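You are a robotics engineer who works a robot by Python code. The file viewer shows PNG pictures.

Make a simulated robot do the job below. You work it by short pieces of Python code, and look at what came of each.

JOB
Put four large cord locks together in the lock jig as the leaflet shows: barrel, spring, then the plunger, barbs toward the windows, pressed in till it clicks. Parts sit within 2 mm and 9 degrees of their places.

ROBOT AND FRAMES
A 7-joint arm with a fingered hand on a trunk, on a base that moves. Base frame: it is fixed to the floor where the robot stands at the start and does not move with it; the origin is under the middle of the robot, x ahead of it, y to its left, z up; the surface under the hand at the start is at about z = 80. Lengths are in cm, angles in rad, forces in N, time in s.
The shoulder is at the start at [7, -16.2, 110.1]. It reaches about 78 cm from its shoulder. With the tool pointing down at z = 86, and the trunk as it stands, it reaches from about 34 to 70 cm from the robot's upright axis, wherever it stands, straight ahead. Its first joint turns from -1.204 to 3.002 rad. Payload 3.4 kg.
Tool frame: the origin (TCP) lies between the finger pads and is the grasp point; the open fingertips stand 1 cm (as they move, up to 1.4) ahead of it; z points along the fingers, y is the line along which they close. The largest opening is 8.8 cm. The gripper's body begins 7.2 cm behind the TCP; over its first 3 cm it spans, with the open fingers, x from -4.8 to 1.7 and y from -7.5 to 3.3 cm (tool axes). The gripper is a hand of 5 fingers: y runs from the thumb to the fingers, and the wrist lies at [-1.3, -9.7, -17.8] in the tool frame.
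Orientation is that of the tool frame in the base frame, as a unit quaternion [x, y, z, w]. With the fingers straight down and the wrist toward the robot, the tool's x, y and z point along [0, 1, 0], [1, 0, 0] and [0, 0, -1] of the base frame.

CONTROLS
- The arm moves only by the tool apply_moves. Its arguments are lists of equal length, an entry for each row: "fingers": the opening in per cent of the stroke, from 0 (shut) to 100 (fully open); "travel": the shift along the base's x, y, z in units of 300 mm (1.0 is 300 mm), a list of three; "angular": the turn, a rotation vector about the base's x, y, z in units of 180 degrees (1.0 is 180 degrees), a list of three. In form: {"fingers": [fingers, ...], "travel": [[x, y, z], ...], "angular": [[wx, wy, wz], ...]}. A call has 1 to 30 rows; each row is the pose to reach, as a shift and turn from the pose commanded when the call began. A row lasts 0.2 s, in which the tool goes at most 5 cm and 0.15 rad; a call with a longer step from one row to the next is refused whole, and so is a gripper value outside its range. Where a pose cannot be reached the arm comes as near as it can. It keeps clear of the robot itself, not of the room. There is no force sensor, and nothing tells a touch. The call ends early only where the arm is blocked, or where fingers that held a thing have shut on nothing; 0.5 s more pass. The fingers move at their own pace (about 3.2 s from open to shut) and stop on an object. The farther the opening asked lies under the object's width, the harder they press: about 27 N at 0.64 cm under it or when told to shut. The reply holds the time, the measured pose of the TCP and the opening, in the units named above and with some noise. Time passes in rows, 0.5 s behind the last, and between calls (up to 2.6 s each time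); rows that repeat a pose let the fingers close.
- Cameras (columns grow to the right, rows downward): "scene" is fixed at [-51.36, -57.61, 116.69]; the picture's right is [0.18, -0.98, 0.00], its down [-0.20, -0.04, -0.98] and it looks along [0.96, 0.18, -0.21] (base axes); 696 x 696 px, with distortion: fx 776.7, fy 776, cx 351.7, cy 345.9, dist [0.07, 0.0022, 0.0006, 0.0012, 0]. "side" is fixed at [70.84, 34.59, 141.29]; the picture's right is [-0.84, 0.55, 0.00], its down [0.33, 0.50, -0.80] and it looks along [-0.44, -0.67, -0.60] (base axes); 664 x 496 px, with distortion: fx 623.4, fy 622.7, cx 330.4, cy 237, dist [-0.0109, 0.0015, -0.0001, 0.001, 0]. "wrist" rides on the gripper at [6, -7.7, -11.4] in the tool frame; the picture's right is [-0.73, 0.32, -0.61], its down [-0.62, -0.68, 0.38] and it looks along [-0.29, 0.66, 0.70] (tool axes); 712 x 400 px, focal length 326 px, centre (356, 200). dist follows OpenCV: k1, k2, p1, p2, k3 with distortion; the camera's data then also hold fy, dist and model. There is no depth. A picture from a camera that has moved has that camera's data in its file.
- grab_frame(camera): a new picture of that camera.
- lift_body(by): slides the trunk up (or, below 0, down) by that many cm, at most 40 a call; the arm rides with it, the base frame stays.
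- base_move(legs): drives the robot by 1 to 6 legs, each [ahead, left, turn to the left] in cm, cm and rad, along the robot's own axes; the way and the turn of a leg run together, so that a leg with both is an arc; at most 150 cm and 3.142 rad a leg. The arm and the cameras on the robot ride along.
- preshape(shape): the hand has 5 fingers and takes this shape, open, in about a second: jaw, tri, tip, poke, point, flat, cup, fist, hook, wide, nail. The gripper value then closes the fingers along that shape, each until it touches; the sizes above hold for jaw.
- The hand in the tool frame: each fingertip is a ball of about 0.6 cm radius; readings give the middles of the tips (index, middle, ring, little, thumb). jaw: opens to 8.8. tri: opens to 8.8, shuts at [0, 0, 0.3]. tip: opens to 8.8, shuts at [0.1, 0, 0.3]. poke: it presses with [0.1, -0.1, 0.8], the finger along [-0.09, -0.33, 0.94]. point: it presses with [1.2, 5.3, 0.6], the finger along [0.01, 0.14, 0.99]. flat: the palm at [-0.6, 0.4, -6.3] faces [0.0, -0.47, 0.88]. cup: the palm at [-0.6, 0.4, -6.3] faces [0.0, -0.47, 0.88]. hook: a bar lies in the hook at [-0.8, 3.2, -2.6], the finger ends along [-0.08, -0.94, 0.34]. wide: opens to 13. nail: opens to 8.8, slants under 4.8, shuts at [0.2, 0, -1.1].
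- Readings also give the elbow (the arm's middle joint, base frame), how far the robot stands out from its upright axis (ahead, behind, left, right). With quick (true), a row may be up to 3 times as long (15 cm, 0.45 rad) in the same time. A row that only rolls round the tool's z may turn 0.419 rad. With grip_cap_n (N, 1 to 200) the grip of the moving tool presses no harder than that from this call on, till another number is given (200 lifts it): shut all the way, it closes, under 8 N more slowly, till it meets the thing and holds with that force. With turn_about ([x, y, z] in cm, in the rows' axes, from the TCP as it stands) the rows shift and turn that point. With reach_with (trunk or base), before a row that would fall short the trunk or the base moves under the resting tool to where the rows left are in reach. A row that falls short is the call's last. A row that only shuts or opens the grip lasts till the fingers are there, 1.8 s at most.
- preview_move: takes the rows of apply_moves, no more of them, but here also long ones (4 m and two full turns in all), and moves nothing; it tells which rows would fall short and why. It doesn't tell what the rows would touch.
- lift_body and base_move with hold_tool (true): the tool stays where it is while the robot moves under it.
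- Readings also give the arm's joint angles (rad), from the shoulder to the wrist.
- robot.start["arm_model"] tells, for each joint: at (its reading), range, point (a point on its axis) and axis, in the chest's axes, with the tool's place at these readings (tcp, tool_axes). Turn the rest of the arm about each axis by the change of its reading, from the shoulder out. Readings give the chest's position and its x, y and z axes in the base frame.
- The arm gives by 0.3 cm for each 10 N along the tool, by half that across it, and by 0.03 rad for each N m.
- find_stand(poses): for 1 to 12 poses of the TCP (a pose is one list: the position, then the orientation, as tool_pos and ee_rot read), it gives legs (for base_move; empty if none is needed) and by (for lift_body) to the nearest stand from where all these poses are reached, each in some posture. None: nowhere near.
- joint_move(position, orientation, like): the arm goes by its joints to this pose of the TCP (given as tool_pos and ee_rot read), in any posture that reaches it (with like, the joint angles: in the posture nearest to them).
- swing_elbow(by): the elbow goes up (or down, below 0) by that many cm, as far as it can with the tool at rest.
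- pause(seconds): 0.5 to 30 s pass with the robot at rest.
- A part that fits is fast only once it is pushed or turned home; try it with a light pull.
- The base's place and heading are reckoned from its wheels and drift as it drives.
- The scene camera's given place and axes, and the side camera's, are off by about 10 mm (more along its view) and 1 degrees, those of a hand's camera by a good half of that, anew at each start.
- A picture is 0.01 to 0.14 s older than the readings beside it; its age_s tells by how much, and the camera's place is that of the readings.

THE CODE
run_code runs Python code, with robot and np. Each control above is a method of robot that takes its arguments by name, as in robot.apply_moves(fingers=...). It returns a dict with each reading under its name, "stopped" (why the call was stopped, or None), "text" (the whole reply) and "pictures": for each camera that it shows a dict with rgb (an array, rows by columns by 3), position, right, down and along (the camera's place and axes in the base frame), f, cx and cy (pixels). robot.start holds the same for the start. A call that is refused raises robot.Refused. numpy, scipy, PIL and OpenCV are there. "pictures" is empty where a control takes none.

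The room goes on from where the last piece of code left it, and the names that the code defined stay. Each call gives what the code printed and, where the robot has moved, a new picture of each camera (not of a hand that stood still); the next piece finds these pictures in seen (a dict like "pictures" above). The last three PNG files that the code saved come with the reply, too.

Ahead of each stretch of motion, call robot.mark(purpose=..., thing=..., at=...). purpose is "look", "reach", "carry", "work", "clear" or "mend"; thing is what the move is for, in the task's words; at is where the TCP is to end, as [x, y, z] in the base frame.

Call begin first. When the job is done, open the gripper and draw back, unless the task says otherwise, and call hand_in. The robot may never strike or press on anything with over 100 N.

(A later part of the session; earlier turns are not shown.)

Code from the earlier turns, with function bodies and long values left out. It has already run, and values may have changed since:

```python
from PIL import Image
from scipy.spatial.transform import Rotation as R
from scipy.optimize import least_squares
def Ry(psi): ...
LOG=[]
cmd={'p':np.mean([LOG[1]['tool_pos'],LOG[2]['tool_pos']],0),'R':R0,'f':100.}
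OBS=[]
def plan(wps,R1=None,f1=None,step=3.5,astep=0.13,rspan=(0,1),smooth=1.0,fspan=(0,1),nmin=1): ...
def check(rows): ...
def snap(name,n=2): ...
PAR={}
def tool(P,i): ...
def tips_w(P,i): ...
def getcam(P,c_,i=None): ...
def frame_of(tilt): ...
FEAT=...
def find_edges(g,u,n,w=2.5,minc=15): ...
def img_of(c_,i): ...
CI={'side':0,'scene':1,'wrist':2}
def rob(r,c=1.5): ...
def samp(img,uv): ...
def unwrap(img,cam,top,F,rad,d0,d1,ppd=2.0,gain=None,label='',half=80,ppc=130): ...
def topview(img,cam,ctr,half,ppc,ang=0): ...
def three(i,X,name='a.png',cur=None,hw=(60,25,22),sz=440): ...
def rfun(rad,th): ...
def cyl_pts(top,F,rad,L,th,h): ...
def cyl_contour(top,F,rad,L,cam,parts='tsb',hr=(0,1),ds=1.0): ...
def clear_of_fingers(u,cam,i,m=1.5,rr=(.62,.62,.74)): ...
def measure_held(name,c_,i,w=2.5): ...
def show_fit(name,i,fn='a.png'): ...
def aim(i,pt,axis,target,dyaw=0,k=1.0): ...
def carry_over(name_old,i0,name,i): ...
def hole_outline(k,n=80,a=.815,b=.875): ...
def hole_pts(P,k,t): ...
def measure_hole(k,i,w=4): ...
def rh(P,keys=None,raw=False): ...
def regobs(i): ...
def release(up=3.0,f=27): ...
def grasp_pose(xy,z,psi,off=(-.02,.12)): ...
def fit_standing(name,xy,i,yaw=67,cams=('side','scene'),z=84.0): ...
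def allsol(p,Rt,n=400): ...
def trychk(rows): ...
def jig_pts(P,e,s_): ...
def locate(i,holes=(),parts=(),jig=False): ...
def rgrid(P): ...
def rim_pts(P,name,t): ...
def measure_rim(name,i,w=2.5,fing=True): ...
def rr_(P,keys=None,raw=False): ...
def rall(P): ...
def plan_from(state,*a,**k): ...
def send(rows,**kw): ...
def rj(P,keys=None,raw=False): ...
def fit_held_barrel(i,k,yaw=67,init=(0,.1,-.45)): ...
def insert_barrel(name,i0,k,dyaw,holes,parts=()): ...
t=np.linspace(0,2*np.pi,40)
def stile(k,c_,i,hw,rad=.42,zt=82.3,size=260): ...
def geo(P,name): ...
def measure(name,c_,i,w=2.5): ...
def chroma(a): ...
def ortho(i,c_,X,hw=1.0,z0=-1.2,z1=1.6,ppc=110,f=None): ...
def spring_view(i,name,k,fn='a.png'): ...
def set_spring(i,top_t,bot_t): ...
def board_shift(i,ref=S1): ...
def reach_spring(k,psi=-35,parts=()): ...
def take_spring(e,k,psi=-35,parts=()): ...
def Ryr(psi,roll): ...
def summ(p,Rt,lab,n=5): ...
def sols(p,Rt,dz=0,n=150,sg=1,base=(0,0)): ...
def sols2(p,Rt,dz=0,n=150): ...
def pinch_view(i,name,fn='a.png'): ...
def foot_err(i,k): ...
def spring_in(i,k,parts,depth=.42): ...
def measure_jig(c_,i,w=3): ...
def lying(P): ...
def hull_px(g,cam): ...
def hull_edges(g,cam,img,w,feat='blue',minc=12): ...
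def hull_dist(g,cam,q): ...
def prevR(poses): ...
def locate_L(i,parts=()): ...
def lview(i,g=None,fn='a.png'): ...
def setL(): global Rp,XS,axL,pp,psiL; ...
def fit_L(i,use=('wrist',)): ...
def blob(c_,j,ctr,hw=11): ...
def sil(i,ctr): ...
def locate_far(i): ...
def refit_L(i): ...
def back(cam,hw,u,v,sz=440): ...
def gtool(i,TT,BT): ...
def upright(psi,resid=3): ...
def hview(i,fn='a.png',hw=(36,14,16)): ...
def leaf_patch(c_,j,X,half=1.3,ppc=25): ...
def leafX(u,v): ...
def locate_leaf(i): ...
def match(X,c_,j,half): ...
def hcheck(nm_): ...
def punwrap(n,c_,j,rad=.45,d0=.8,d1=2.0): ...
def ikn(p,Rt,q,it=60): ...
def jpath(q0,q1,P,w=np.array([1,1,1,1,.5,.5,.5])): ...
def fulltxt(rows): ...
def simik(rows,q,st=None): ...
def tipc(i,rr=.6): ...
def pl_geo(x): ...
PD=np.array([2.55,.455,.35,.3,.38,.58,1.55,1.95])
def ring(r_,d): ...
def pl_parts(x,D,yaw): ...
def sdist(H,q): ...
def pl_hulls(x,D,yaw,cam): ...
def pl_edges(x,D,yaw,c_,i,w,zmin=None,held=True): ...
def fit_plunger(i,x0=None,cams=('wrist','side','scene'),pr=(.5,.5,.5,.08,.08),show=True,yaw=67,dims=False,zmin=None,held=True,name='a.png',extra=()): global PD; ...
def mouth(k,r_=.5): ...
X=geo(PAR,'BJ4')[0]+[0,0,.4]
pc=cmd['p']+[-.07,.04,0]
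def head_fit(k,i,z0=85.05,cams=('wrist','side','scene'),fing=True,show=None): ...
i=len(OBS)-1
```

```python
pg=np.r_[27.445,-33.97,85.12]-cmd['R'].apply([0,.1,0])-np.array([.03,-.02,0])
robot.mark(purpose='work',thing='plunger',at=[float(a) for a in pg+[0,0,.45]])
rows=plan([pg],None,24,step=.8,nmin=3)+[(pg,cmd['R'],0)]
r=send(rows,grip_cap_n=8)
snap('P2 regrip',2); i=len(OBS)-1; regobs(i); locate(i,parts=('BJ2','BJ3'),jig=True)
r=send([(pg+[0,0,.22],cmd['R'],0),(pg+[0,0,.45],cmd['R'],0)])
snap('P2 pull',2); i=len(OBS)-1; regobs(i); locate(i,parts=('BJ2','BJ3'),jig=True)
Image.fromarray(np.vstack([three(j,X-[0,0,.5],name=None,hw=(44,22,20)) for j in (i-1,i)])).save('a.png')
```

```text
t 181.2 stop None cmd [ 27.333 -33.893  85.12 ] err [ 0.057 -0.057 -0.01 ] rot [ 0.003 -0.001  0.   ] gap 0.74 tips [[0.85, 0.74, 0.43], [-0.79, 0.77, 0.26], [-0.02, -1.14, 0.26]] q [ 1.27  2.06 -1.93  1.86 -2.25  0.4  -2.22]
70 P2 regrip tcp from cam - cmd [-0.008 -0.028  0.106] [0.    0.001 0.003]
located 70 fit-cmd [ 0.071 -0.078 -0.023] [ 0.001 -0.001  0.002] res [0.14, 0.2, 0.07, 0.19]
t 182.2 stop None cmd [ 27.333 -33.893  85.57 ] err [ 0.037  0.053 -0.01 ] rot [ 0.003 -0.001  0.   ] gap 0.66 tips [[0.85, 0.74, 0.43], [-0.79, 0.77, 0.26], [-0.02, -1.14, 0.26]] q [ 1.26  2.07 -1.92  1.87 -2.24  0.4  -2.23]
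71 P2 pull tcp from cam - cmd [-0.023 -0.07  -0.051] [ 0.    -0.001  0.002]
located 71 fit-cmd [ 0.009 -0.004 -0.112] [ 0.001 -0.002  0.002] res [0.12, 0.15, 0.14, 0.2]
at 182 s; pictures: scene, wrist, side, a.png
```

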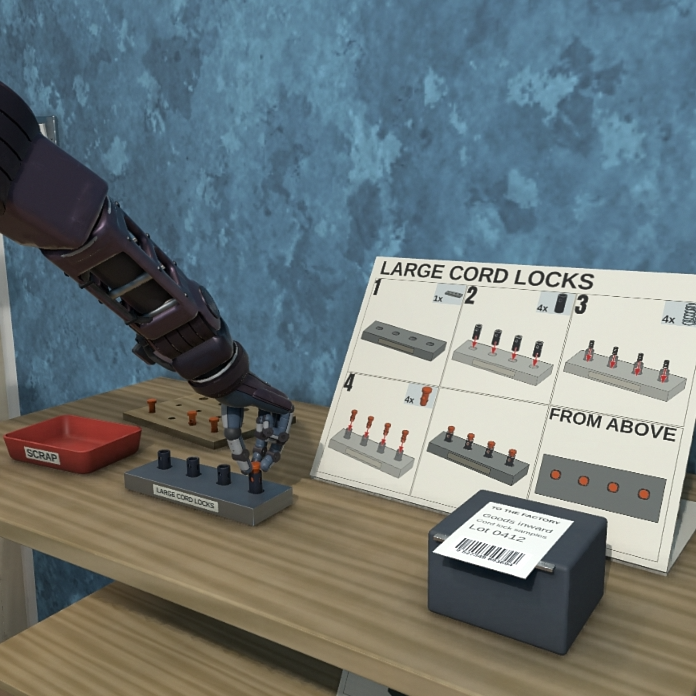

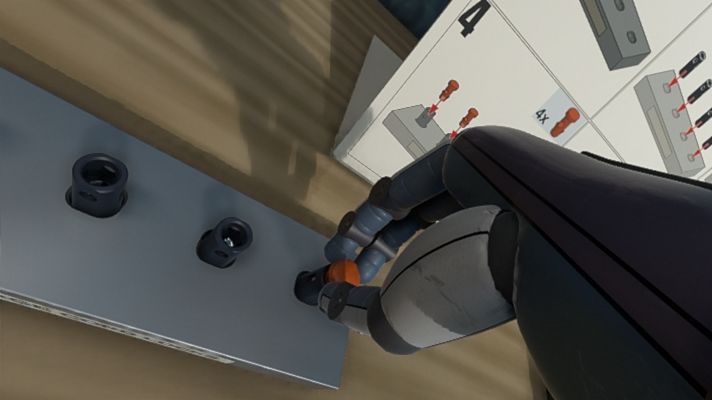

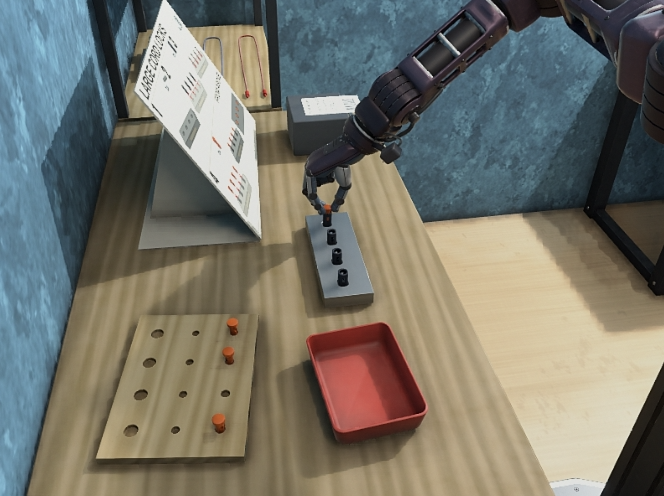

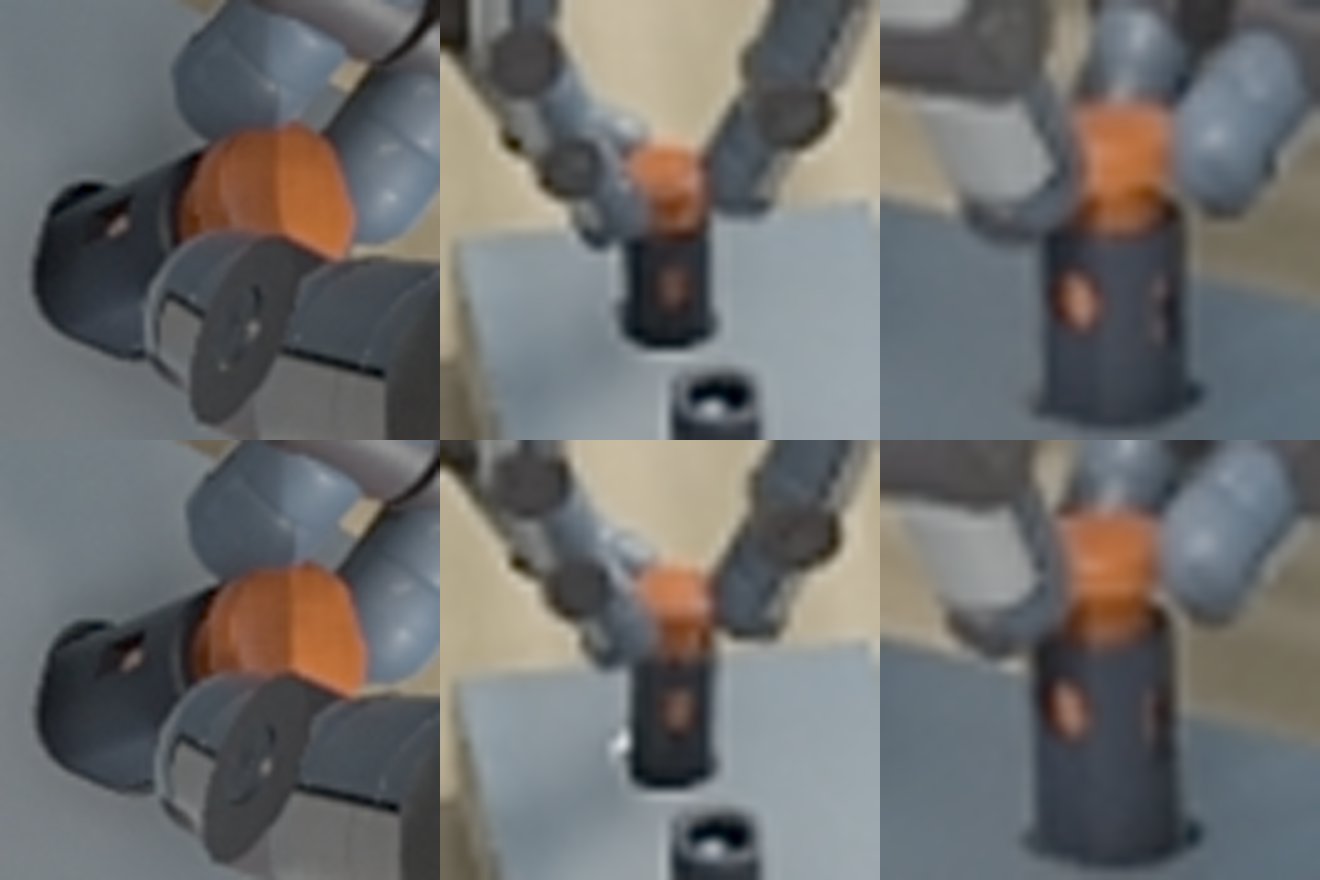

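```python
r=send([(pg+[0,0,.15],cmd['R'],0),(pg+[0,0,-.08],cmd['R'],0)])
r=send(release(3.0,25))
CO=np.array([0.08,-0.08,-0.05])
pg,Rg=grasp_pose(PAR['xP3'],83.26,-8,off=(0.03,.09))
robot.mark(purpose='reach',thing='plunger',at=[float(a) for a in pg])
rows=plan([cmd['p']+[0,0,3.2],pg+[-.3,-.2,4.0],pg],Rg,28,step=3.0,astep=0.1,smooth=1.0,fspan=(0.1,.5),rspan=(.25,.9))
print(len(rows),trychk(rows)); print(simik(rows,np.array(LOG[-1]['joint angles']))[::3].round(2))
check(rows); r=send(rows,grip_cap_n=10)
snap('P3 around'); i=len(OBS)-1; regobs(i); locate(i,parts=('P1','P3'))
p,M=tool(PAR,i); print('P3 top in tool',M.T@(geo(PAR,'P3')[0]-p))
head_fit(4,i,cams=('side','scene'),fing=False)
three(i,geo(PAR,'P3')[0]-[0,0,.5],cur=[cyl_pts(*geo(PAR,'P3'),t,0*t)]);
```

```text
t 183.0 stop None cmd [ 27.333 -33.893  85.04 ] err [-0.063  0.033  0.04 ] rot [ 0.001 -0.002  0.   ] gap 0.6 tips [[0.87, 0.67, 0.3], [-0.79, 0.66, 0.31], [-0.02, -1.14, 0.26]] q [ 1.28  2.06 -1.94  1.86 -2.26  0.39 -2.22]
t 184.4 stop None cmd [ 27.333 -33.893  85.04 ] err [-0.133 -0.017  0.07 ] rot [0.004 0.    0.   ] gap 2.26 tips [[0.77, 1.68, 0.28], [-0.81, 1.7, 0.27], [0.08, -1.81, 0.29]] q [ 1.28  2.06 -1.94  1.86 -2.26  0.39 -2.21]
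15 ok
[[ 1.25  2.07 -1.9   1.87 -2.22  0.4  -2.24]
 [ 1.28  2.01 -1.8   1.97 -2.27  0.6  -2.13]
 [ 1.3   1.82 -1.75  1.97 -2.29  0.68 -2.13]
 [ 1.32  1.6  -1.71  1.89 -2.24  0.72 -2.2 ]
 [ 1.32  1.38 -1.71  1.74 -2.19  0.68 -2.31]]
t 188.6 stop None cmd [ 52.512 -16.845  83.31 ] err [ 0.008 -0.035 -0.1  ] rot [ 0.001 -0.002 -0.   ] gap 2.42 tips [[0.73, 1.87, 0.29], [-0.82, 1.74, 0.35], [-0.01, -1.91, 0.28]] q [ 1.32  1.34 -1.8   1.7  -2.26  0.61 -2.22]
72 P3 around tcp from cam - cmd [ 0.05  -0.133 -0.254] [-0.002 -0.004  0.002]
located 72 fit-cmd [ 0.056 -0.142 -0.23 ] [-0.    -0.003 -0.   ] res [0.11, 0.12]
P3 top in tool [0.095 0.105 0.002]
head 4 obs 72 top [ 27.469 -33.993  85.124] {'side': 16, 'scene': 41}
at 189 s; pictures: scene, wrist, side, a.png
```

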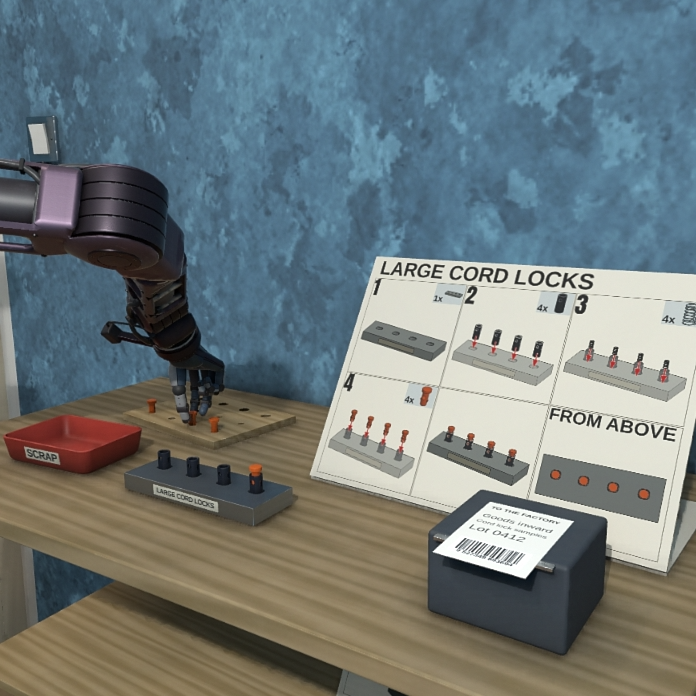

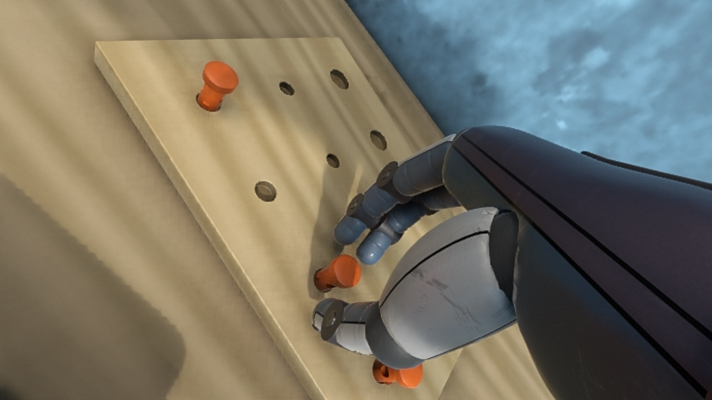

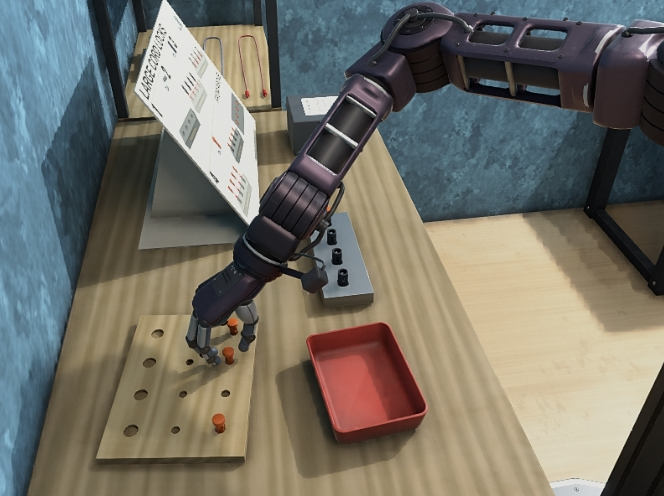

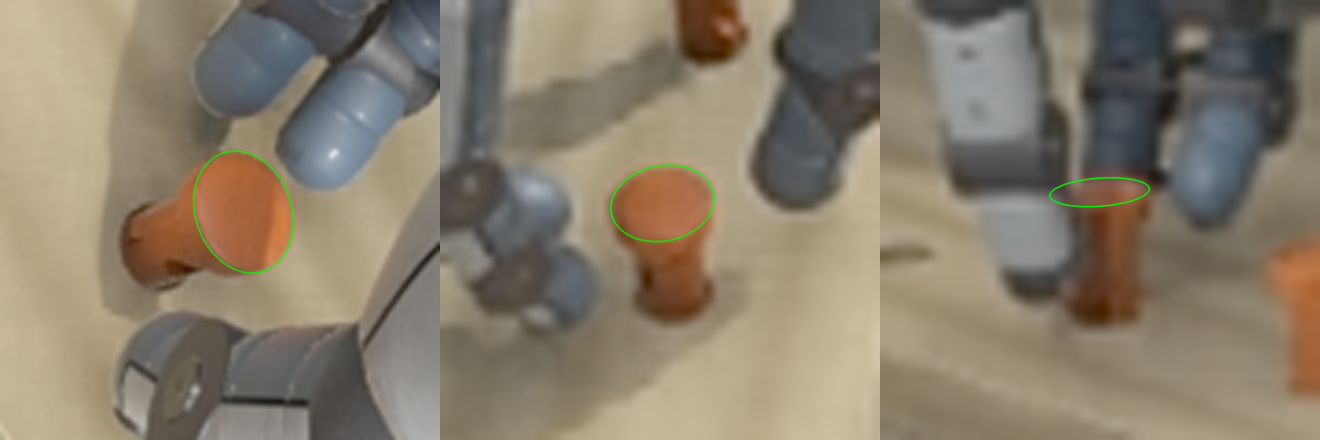

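```python
def grip_lift(n,i,others,yaw,at):
    p,M=tool(PAR,i); d=M.T@(geo(PAR,n)[0]-p)-[0.03,.08,.17]
    pg2=cmd['p']+M@(d*[.7,.7,1])
    r=send([(pg2,cmd['R'],24),(pg2,cmd['R'],0)],grip_cap_n=10)
    ft=np.array(r['fingertips']); w=ft[:2,1].mean()-ft[4,1]; print('span',w)
    assert 1.6<w<2.1
    robot.mark(purpose='carry',thing='plunger',at=at)
    r=send([(cmd['p']+[0,0,dz],cmd['R'],0) for dz in (.4,1.0,1.8,2.6)])
    snap(n+' lifted',4); i=len(OBS)-1; regobs(i)
    if others: locate(i,parts=others)
    return (i,)+fit_plunger(i,yaw=yaw)
i,bot,ax=grip_lift('P3',72,('P1',),99,[29.34,-29.6,86.0])
```

```text
t 190.4 stop None cmd [ 52.535 -16.803  83.478] err [ 0.065 -0.087 -0.228] rot [ 0.001 -0.002 -0.   ] gap 0.78 tips [[0.83, 0.95, 0.25], [-0.68, 0.96, 0.38], [0.05, -0.82, 0.17]] q [ 1.33  1.34 -1.8   1.7  -2.26  0.62 -2.22]
span 1.775
t 191.7 stop None cmd [ 52.535 -16.803  86.078] err [ 0.055 -0.077 -0.078] rot [ 0.004 -0.002 -0.   ] gap 0.75 tips [[0.69, 0.96, 0.32], [-0.74, 0.94, 0.31], [0.06, -0.85, 0.18]] q [ 1.38  1.38 -1.77  1.75 -2.19  0.68 -2.29]
73 P3 lifted tcp from cam - cmd [ 0.055 -0.206 -0.133] [-0.    -0.002  0.001]
located 73 fit-cmd [-0.036 -0.149 -0.163] [ 0.002 -0.002  0.   ] res [0.04]
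plunger bottom [ 52.579 -16.953  83.34 ] top [ 52.692 -17.033  85.823] tilt [ 0.045 -0.032] | in tool: top [-0.053  0.202  0.092] bottom [0.005 0.076 2.575] [54, 28, 35] [0.06, 0.11, 0.16]
at 192 s; pictures: scene, wrist, side, a.png
```

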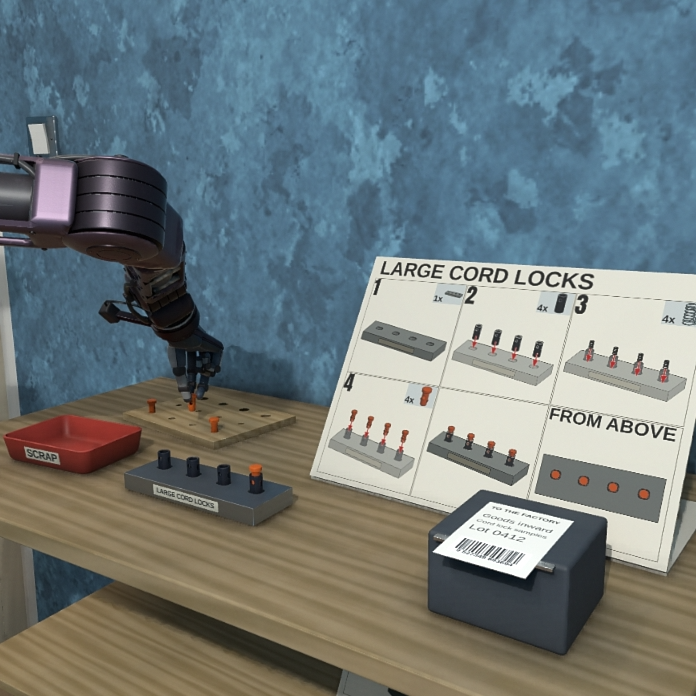

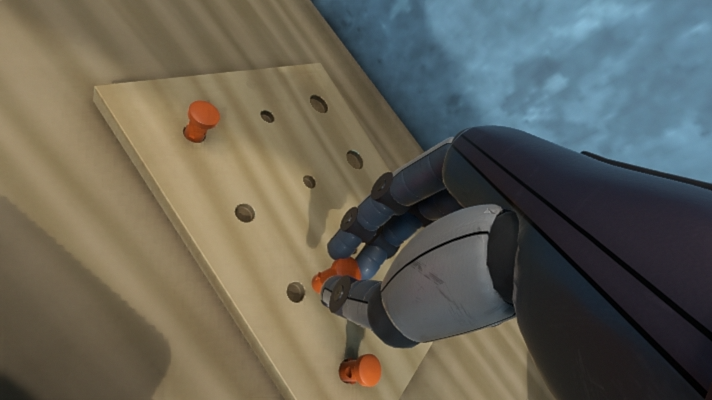

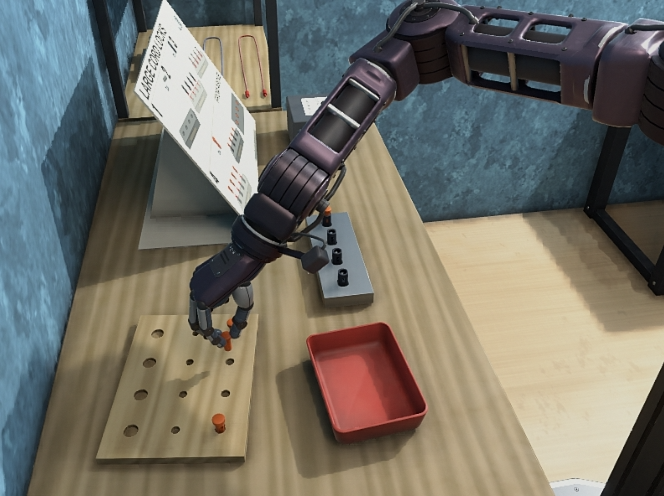

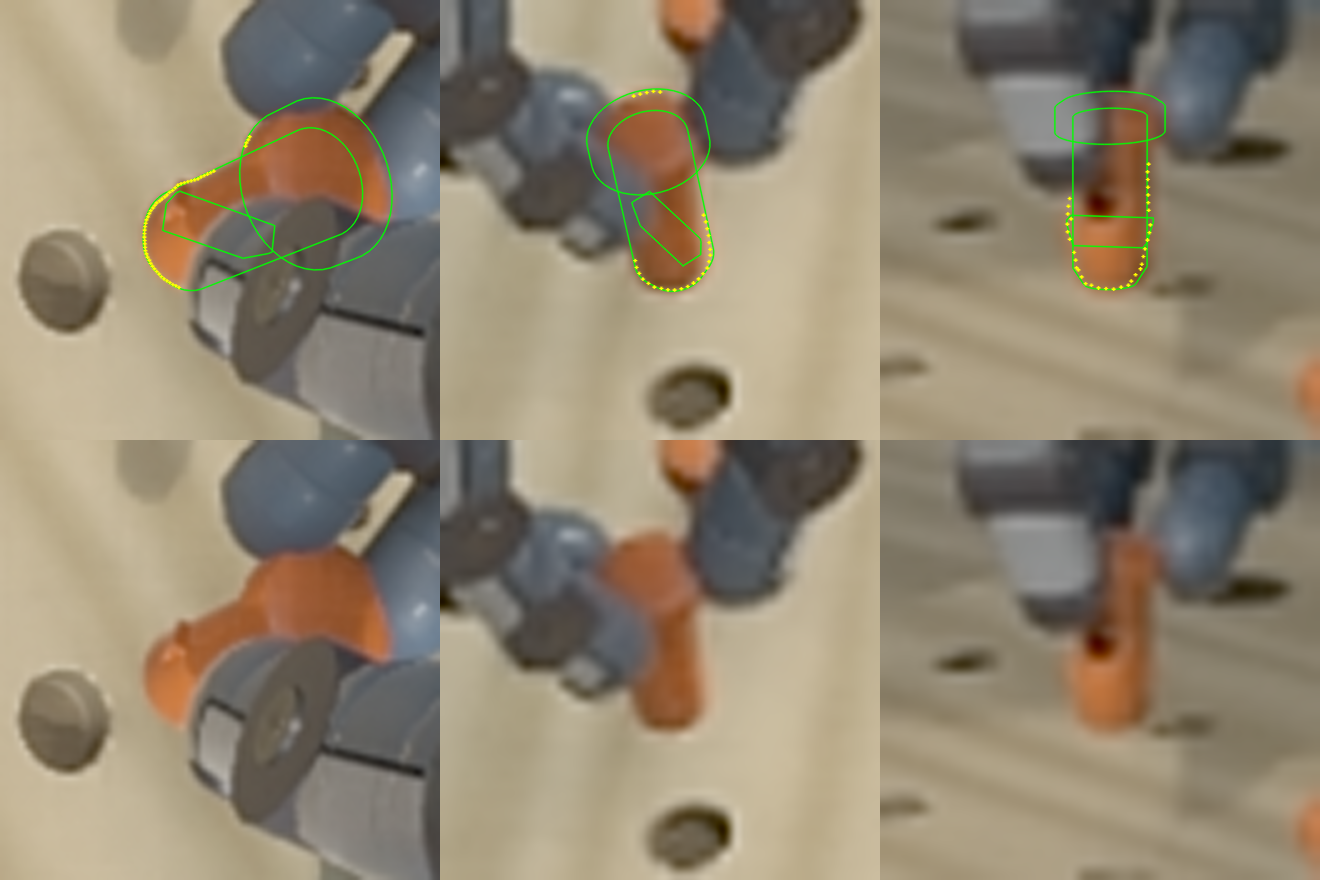

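```python
TG={1:np.array([33.18,-20.78]),2:np.array([31.265,-25.175]),3:np.array([29.34,-29.595]),4:np.array([27.44,-33.99])}
def carry(i,bot,ax,k,dyaw,lm,off=(0,0,0)):
    pc,Rc=aim(i,bot,ax,np.r_[TG[k],84.65],dyaw=dyaw,k=0.7); pc=pc+off
    robot.mark(purpose='carry',thing='plunger',at=[float(a) for a in pc-[0,0,1.5]])
    rows=plan([cmd['p']+[-1.5,-.8,1.8],pc+[1.5,.6,1.6],pc],Rc,0,step=2.4,astep=0.1,smooth=1.0,rspan=(.05,.92))
    print(len(rows),simik(rows,np.array(LOG[-1]['joint angles']))[-1].round(2))
    check(rows); r=send(rows)
    snap(f'over BJ{k}',4); j=len(OBS)-1; regobs(j); locate(j,parts=lm,jig=True)
    p0_,M0_=tool(PAR,i); p,M=tool(PAR,j); b0=p+M@M0_.T@(bot-p0_); a0=M@M0_.T@ax; print('carried estimate',b0,a0[:2])
    b,a=fit_plunger(j,x0=np.r_[b0,a0[:2]],extra=[mouth(k)])
    print('target',TG[k])
    return j,(b+b0)/2,(a+a0)/2
i,bot,ax=carry(i,bot,ax,3,-32,('BJ1','BJ2','BJ3'))
```

```text
14 [ 1.38  2.09 -1.92  2.11 -2.51  0.7  -1.91]
t 195.6 stop None cmd [ 29.27  -29.31   87.383] err [ 0.06  -0.01  -0.163] rot [ 0.003 -0.     0.001] gap 0.77 tips [[0.7, 0.87, 0.33], [-0.74, 0.94, 0.31], [0.01, -0.82, 0.19]] q [ 1.35  2.08 -1.91  2.11 -2.53  0.7  -1.88]
74 over BJ3 tcp from cam - cmd [-0.151  0.025 -0.151] [0.001 0.001 0.002]
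located 74 fit-cmd [-0.031  0.096 -0.237] [0.001 0.    0.002] res [0.18, 0.25, 0.16, 0.09, 0.08, 0.89]
carried estimate [ 29.339 -29.348  84.576] [ 0.009 -0.016]
plunger bottom [ 29.291 -29.361  84.561] top [ 29.378 -29.443  87.046] tilt [ 0.035 -0.033] | in tool: top [-0.085  0.25   0.111] bottom [-0.035  0.047  2.589] [53, 22, 32] [0.14, 0.07, 0.22]
target [ 29.34  -29.595]
at 196 s; pictures: scene, wrist, side, a.png
```

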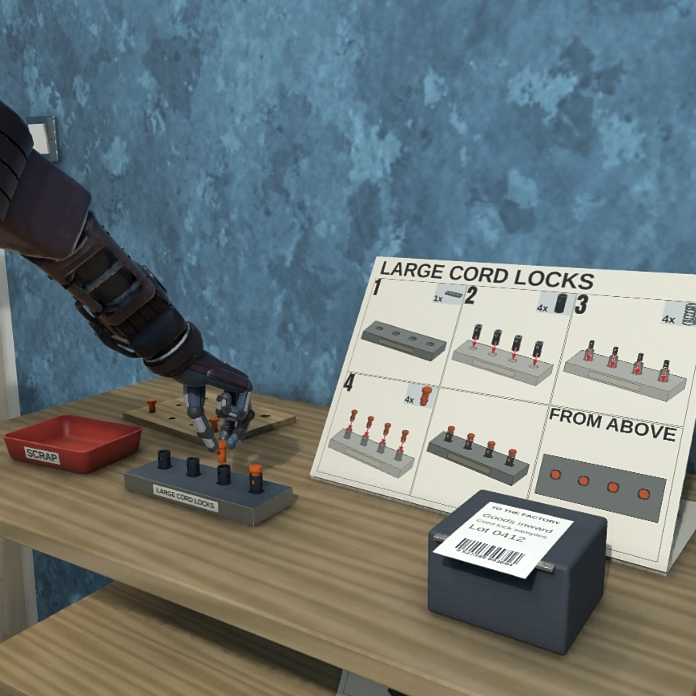

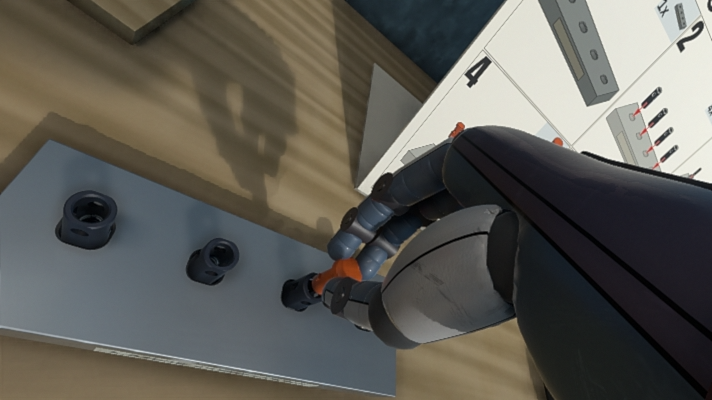

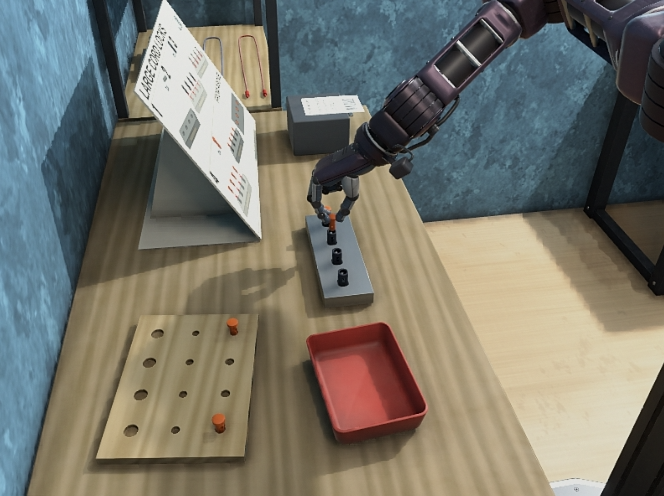

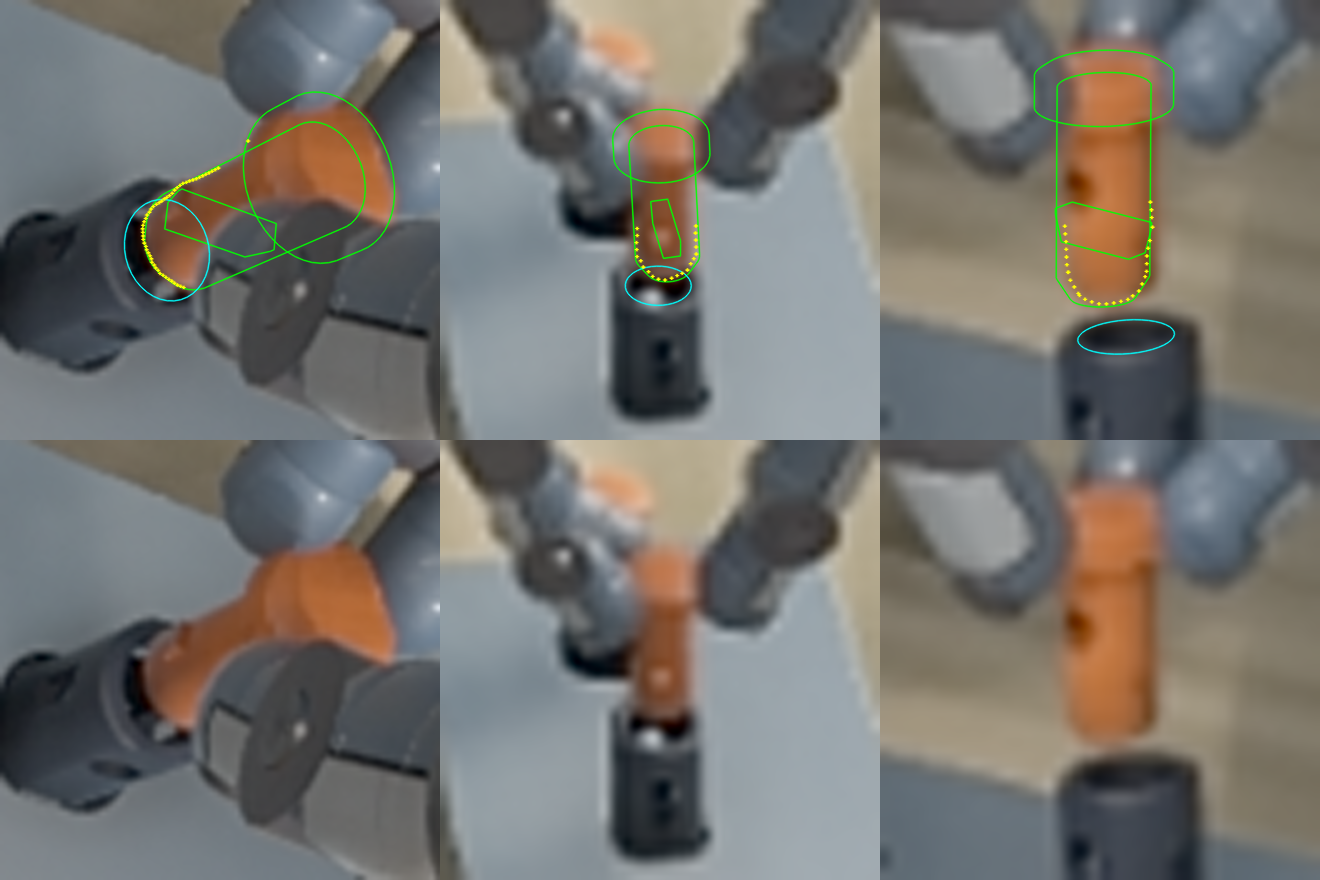

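```python
def yawcmp(items,name='a.png'):
    rowsI=[]
    for j,b,a,k in items:
        F=frame_of(a[:2]); top=b+F[:,2]*PD[0]; T=[]
        for c_ in ('scene','wrist','side'):
            cam=getcam(PAR,c_,j); im=img_of(c_,j); tp=top.copy()
            if c_!='wrist':   # centre on the stem's outline
                v=np.cross(F[:,2],cam.pos-top); v/=np.linalg.norm(v); hs=np.r_[np.linspace(.65,.85,4),np.linspace(2.0,2.2,4)]; o=[]
                for s_ in (1,-1):
                    P3=top-np.outer(hs,F[:,2])+s_*v*.46; u=cam.proj(P3); n=cam.proj(P3+s_*v)-u; sc=np.linalg.norm(n,axis=1).mean(); off,_=find_edges(FEAT['orange2'](im),u,n/sc,2,15); o.append(np.nanmedian(off[4:])/sc)
                if np.all(np.isfinite(o)): tp=top+v*(o[0]-o[1])/2
            A,raw,th,d=unwrap(im,cam,tp,F,.47 if c_=='scene' else .52,.8,2.1,ppd=2.5,label=f'{j} {c_}',ppc=100)
            g=geo(PAR,f'BJ{k}'); B=unwrap(im,cam,g[0],g[1],.72,.1,1.5,ppd=2.5,label='barrel',ppc=100)[0]
            if c_=='scene':
                pr=raw[(d>1.1)&(d<1.45),:,0].mean(0)/raw[(d>1.8),:,0].mean(0); w=np.clip(.85-pr,0,1); print(j,'cord hole at',(w*th).sum()/w.sum()%180)
            T.append(np.vstack([A,B]))
        rowsI.append(np.hstack(T))
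    Image.fromarray(np.vstack(rowsI)).save(name)
b62,a62=fit_plunger(62,show=False)
yawcmp([(62,b62,a62,4),(74,bot,ax,3)])
```

```text
plunger bottom [ 27.43  -34.089  84.293] top [ 27.49  -34.178  86.778] tilt [ 0.024 -0.036] | in tool: top [0.124 0.098 0.18 ] bottom [ 0.099 -0.072  2.661] [62, 21, 35] [0.08, 0.11, 0.39]
62 cord hole at 156.74098061831336
74 cord hole at 147.0174921108224
at 196 s; pictures: a.png
```

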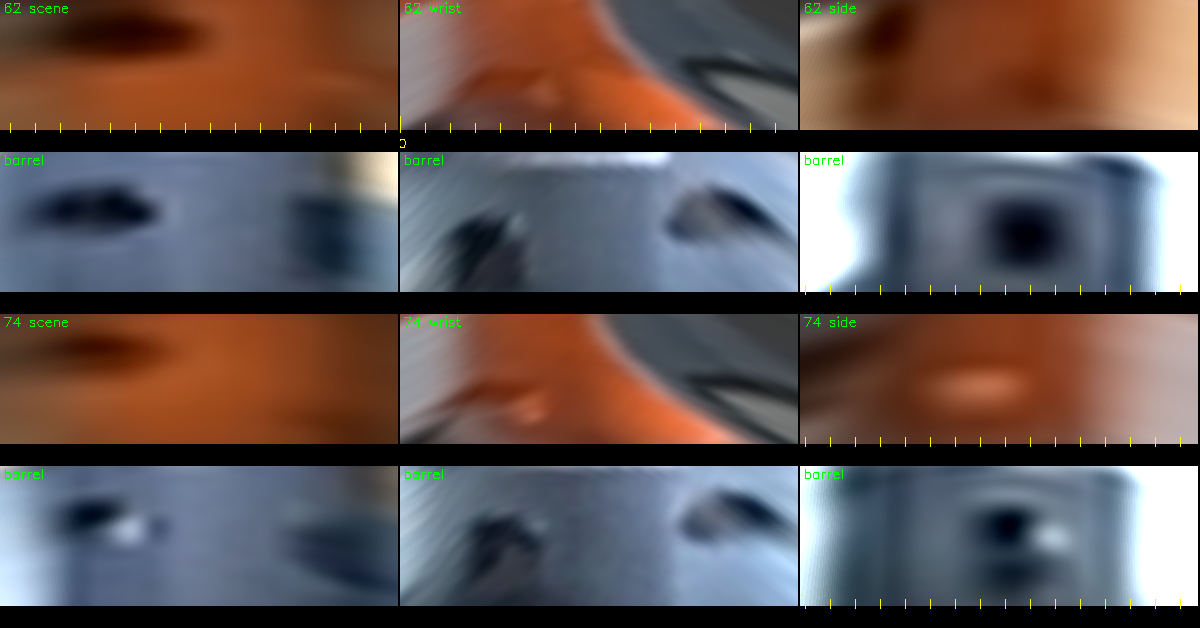

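```python
def to_mouth(i,bot,ax,k,dyaw,lm,zs=(84.4,84.25,84.05,83.8),kk=.7,off=(0,0)):
    pc,Rc=aim(i,bot,ax,np.r_[TG[k]+off,0],dyaw=dyaw,k=kk)
    Rh=R.from_rotvec((Rc*cmd['R'].inv()).as_rotvec()/2)*cmd['R']
    rows=([((cmd['p']+pc+[0,0,zs[0]])/2,Rh,0)] if abs(dyaw)>3 else [])+[(pc+[0,0,z],Rc,0) for z in zs]
    check(rows); r=send(rows)
    snap('in mouth',4); j=len(OBS)-1; regobs(j); locate(j,parts=lm,jig=True)
    p0_,M0_=tool(PAR,i); p,M=tool(PAR,j); b0=p+M@M0_.T@(bot-p0_); a0=M@M0_.T@ax; print('carried estimate',b0,a0[:2])
    b,a=fit_plunger(j,x0=np.r_[b0,a0[:2]],extra=[mouth(k)],zmin=84.15,pr=(.15,.15,.1,.05,.05)); print('target',TG[k])
    yawcmp([(63,b63,a63,4),(j,b,a,k)],'b.png')
    return j,b,a
b63,a63=fit_plunger(63,show=False,zmin=84.15)
i,bot,ax=to_mouth(i,bot,ax,3,8.5,('BJ1','BJ2'))
```

```text
plunger bottom [ 27.56  -33.835  83.904] top [ 27.526 -33.773  86.39 ] tilt [-0.014  0.025] | in tool: top [0.117 0.088 0.201] bottom [ 0.056 -0.004  2.686] [19, 3, 13] [0.04, 0.54, 0.09]
t 196.9 stop None cmd [ 29.23  -29.526  86.61 ] err [-0.01   0.076  0.04 ] rot [ 0.004 -0.003  0.001] gap 0.77 tips [[0.7, 0.87, 0.33], [-0.74, 0.94, 0.31], [0.01, -0.82, 0.19]] q [ 1.31  2.09 -1.93  2.06 -2.54  0.51 -1.99]
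75 in mouth tcp from cam - cmd [-0.035 -0.03  -0.079] [ 0.004 -0.004  0.002]
located 75 fit-cmd [ 0.008  0.019 -0.032] [ 0.004 -0.004  0.001] res [0.2, 0.31, 0.34, 0.09, 0.99]
carried estimate [ 29.39  -29.666  84.006] [ 0.003 -0.009]
plunger bottom [ 29.442 -29.737  83.99 ] top [ 29.321 -29.663  86.473] tilt [-0.049  0.03 ] | in tool: top [-0.088  0.147  0.116] bottom [-0.048  0.142  2.603] [15, 4, 14] [0.05, 0.3, 0.25]
target [ 29.34  -29.595]
63 cord hole at 160.43961645280024
75 cord hole at 166.67650308258547
at 197 s; pictures: scene, wrist, side, a.png, b.png
```

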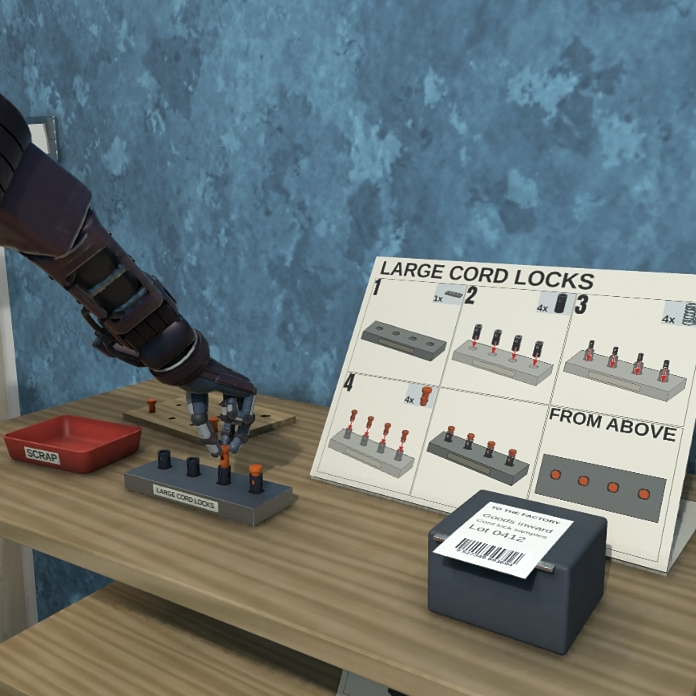

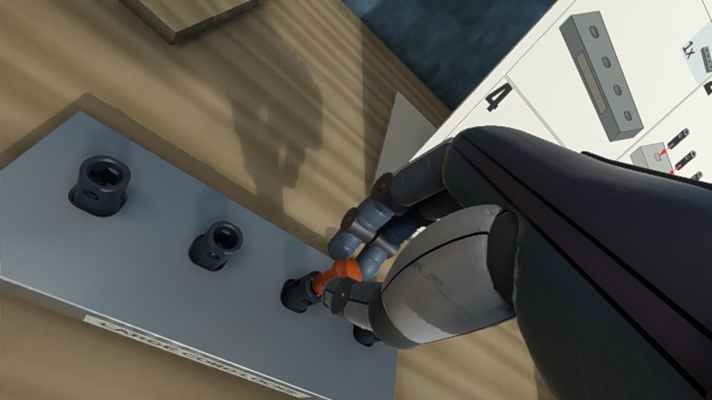

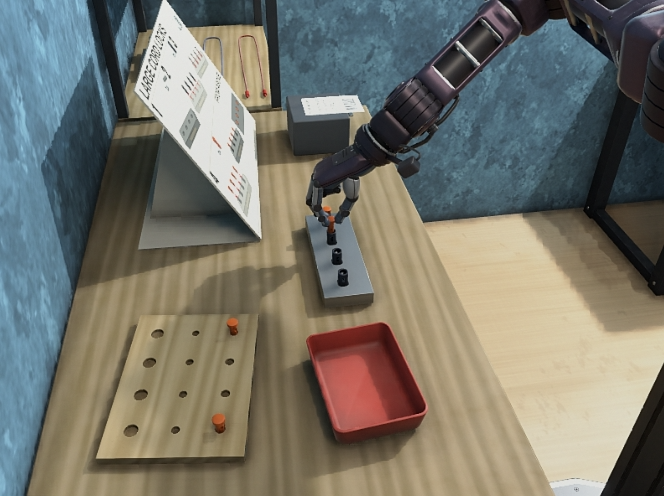

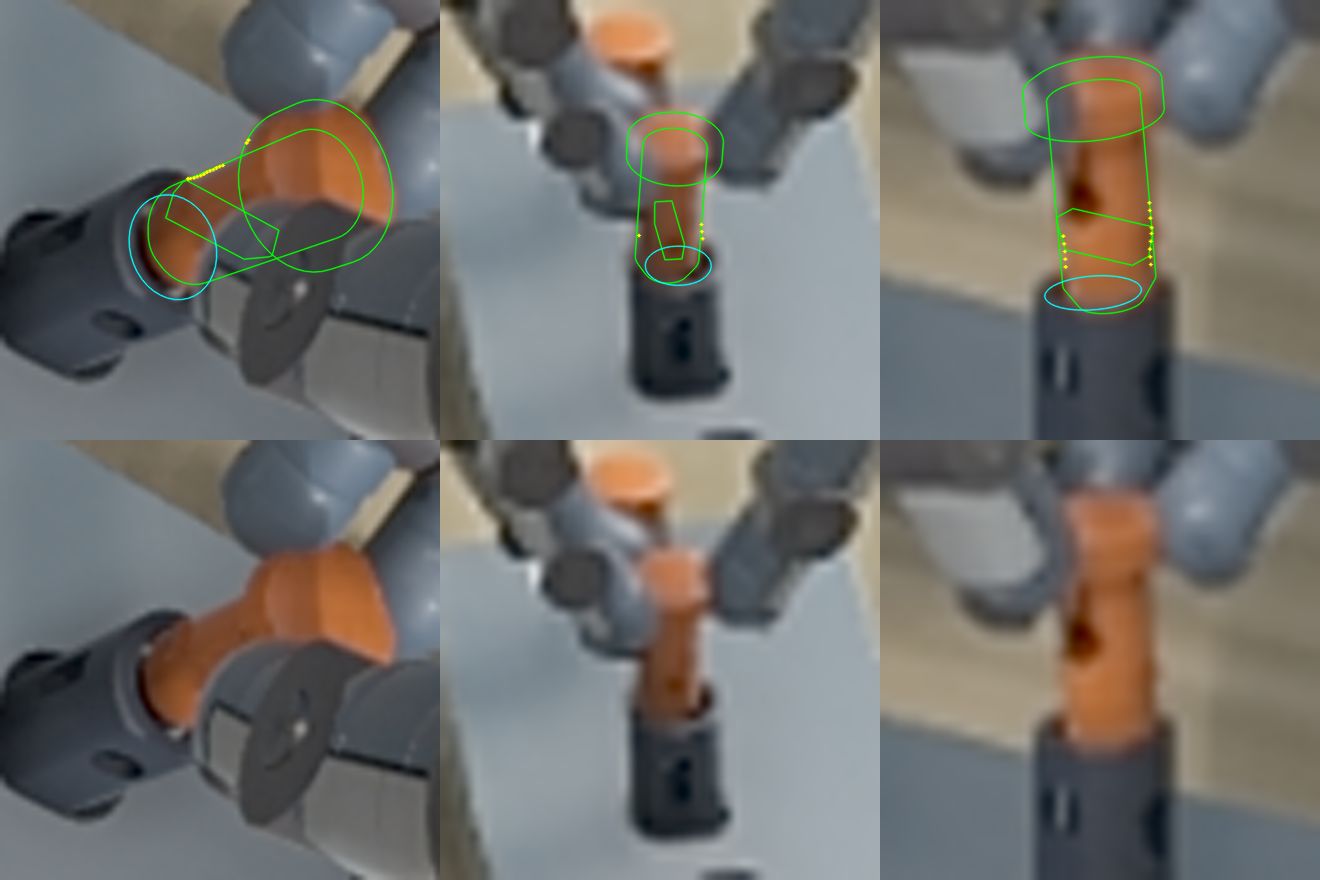

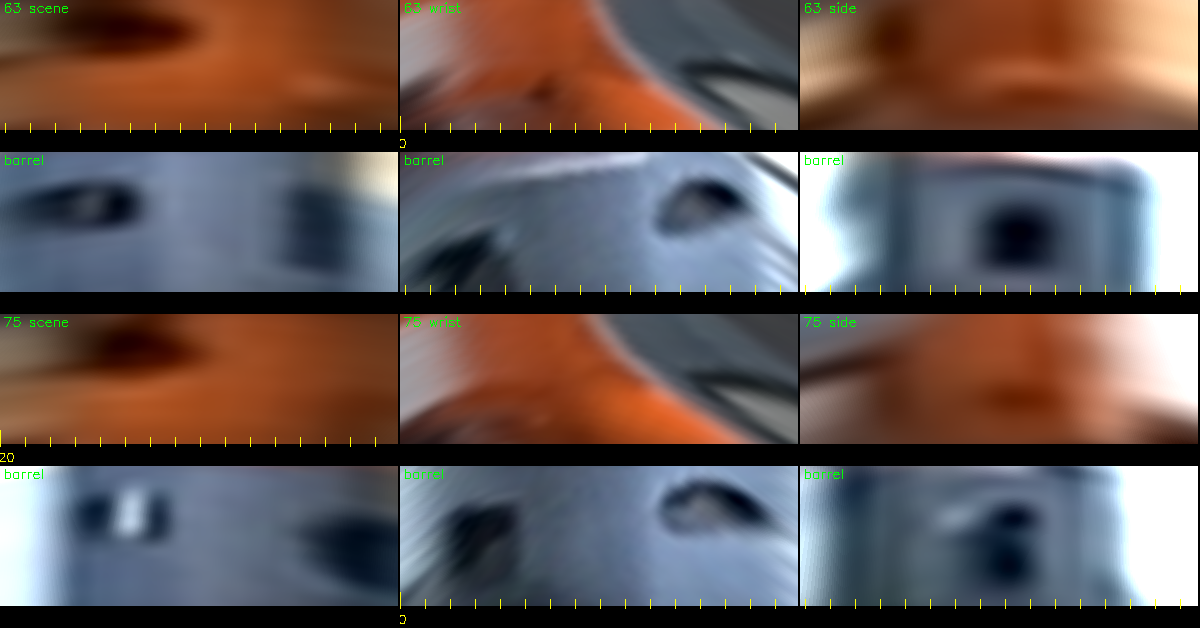

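```python
def seat_and_shift(i,top,k,lm,fz=3):
    p,M=tool(PAR,i); co=p-cmd['p']
    pc=cmd['p']+np.r_[(TG[k]-top[:2])*.8,0]; dz=85.55-top[2]
    robot.mark(purpose='work',thing='plunger',at=[float(TG[k][0]),float(TG[k][1]),85.8])
    r=send([(pc+[0,0,dz*s_],cmd['R'],0) for s_ in (.2,.45,.75,1)])
    snap('barbs at rim',2); j=len(OBS)-1; regobs(j)
    print('give',r['tool_pos'][2]-cmd['p'][2]); a=three(j,np.r_[TG[k],84.8],name=None,hw=(44,22,20))
    ft=np.array(r['fingertips']); assert ft[:2,1].mean()-ft[4,1]>1.5 and r['tool_pos'][2]-cmd['p'][2]<.45
    psi=np.degrees(np.arctan2(M[1,1],M[0,1])); Rp=Ry(psi)
    ph=np.r_[TG[k],86.85]-Rp.apply([0,.15,0])-np.r_[co[:2],0]
    rows=[(cmd['p'].copy(),cmd['R'],21)]
    rows+=plan_from(rows[-1],[ph],Rp,21,step=1.0,nmin=3)+[(ph,Rp,fz)]
    r=send(rows)
    snap('above head',4); j=len(OBS)-1; regobs(j); locate(j,parts=lm,jig=True)
    print(tips_w(PAR,j)); h=head_fit(k,j,85.6); p,M=tool(PAR,j); print('head in tool',M.T@(h-p))
    Image.fromarray(np.vstack([a,three(j,np.r_[TG[k],84.8],name=None,hw=(44,22,20))])).save('a.png')
    return j,h
i,h=seat_and_shift(i,np.array([29.37,-29.68,86.48]),3,('BJ1','BJ2'))
```

```text
t 198.2 stop None cmd [ 29.206 -29.458  85.68 ] err [-0.026 -0.022  0.22 ] rot [ 0.003 -0.005 -0.   ] gap 0.79 tips [[0.7, 0.87, 0.33], [-0.74, 0.94, 0.31], [0.01, -0.82, 0.19]] q [ 1.34  2.08 -1.97  2.05 -2.58  0.5  -1.96]
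76 barbs at rim tcp from cam - cmd [-0.198 -0.032  0.138] [ 0.003 -0.003  0.001]
give 0.21955543715830572
t 201.4 stop None cmd [ 29.204 -29.535  86.85 ] err [ 0.116 -0.045  0.2  ] rot [ 0.003  0.002 -0.   ] gap 0.41 tips [[0.71, 0.7, 0.33], [-0.68, 0.74, 0.28], [0.0, -0.77, 0.17]] q [ 1.18  2.07 -1.82  2.03 -2.37  0.48 -2.07]
77 above head tcp from cam - cmd [-0.046 -0.113  0.093] [ 0.002  0.    -0.001]
located 77 fit-cmd [-0.08  -0.073  0.07 ] [ 0.002  0.001 -0.002] res [0.16, 0.27, 0.1, 0.08, 0.69]
[[ 30.092 -29.368  86.589]
 [ 29.399 -30.574  86.637]
 [ 28.468 -29.206  86.751]]
head 3 obs 77 top [ 29.292 -29.564  85.764] {'wrist': 29, 'side': 9, 'scene': 27}
head in tool [0.124 0.122 1.156]
at 201 s; pictures: scene, wrist, side, a.png
```

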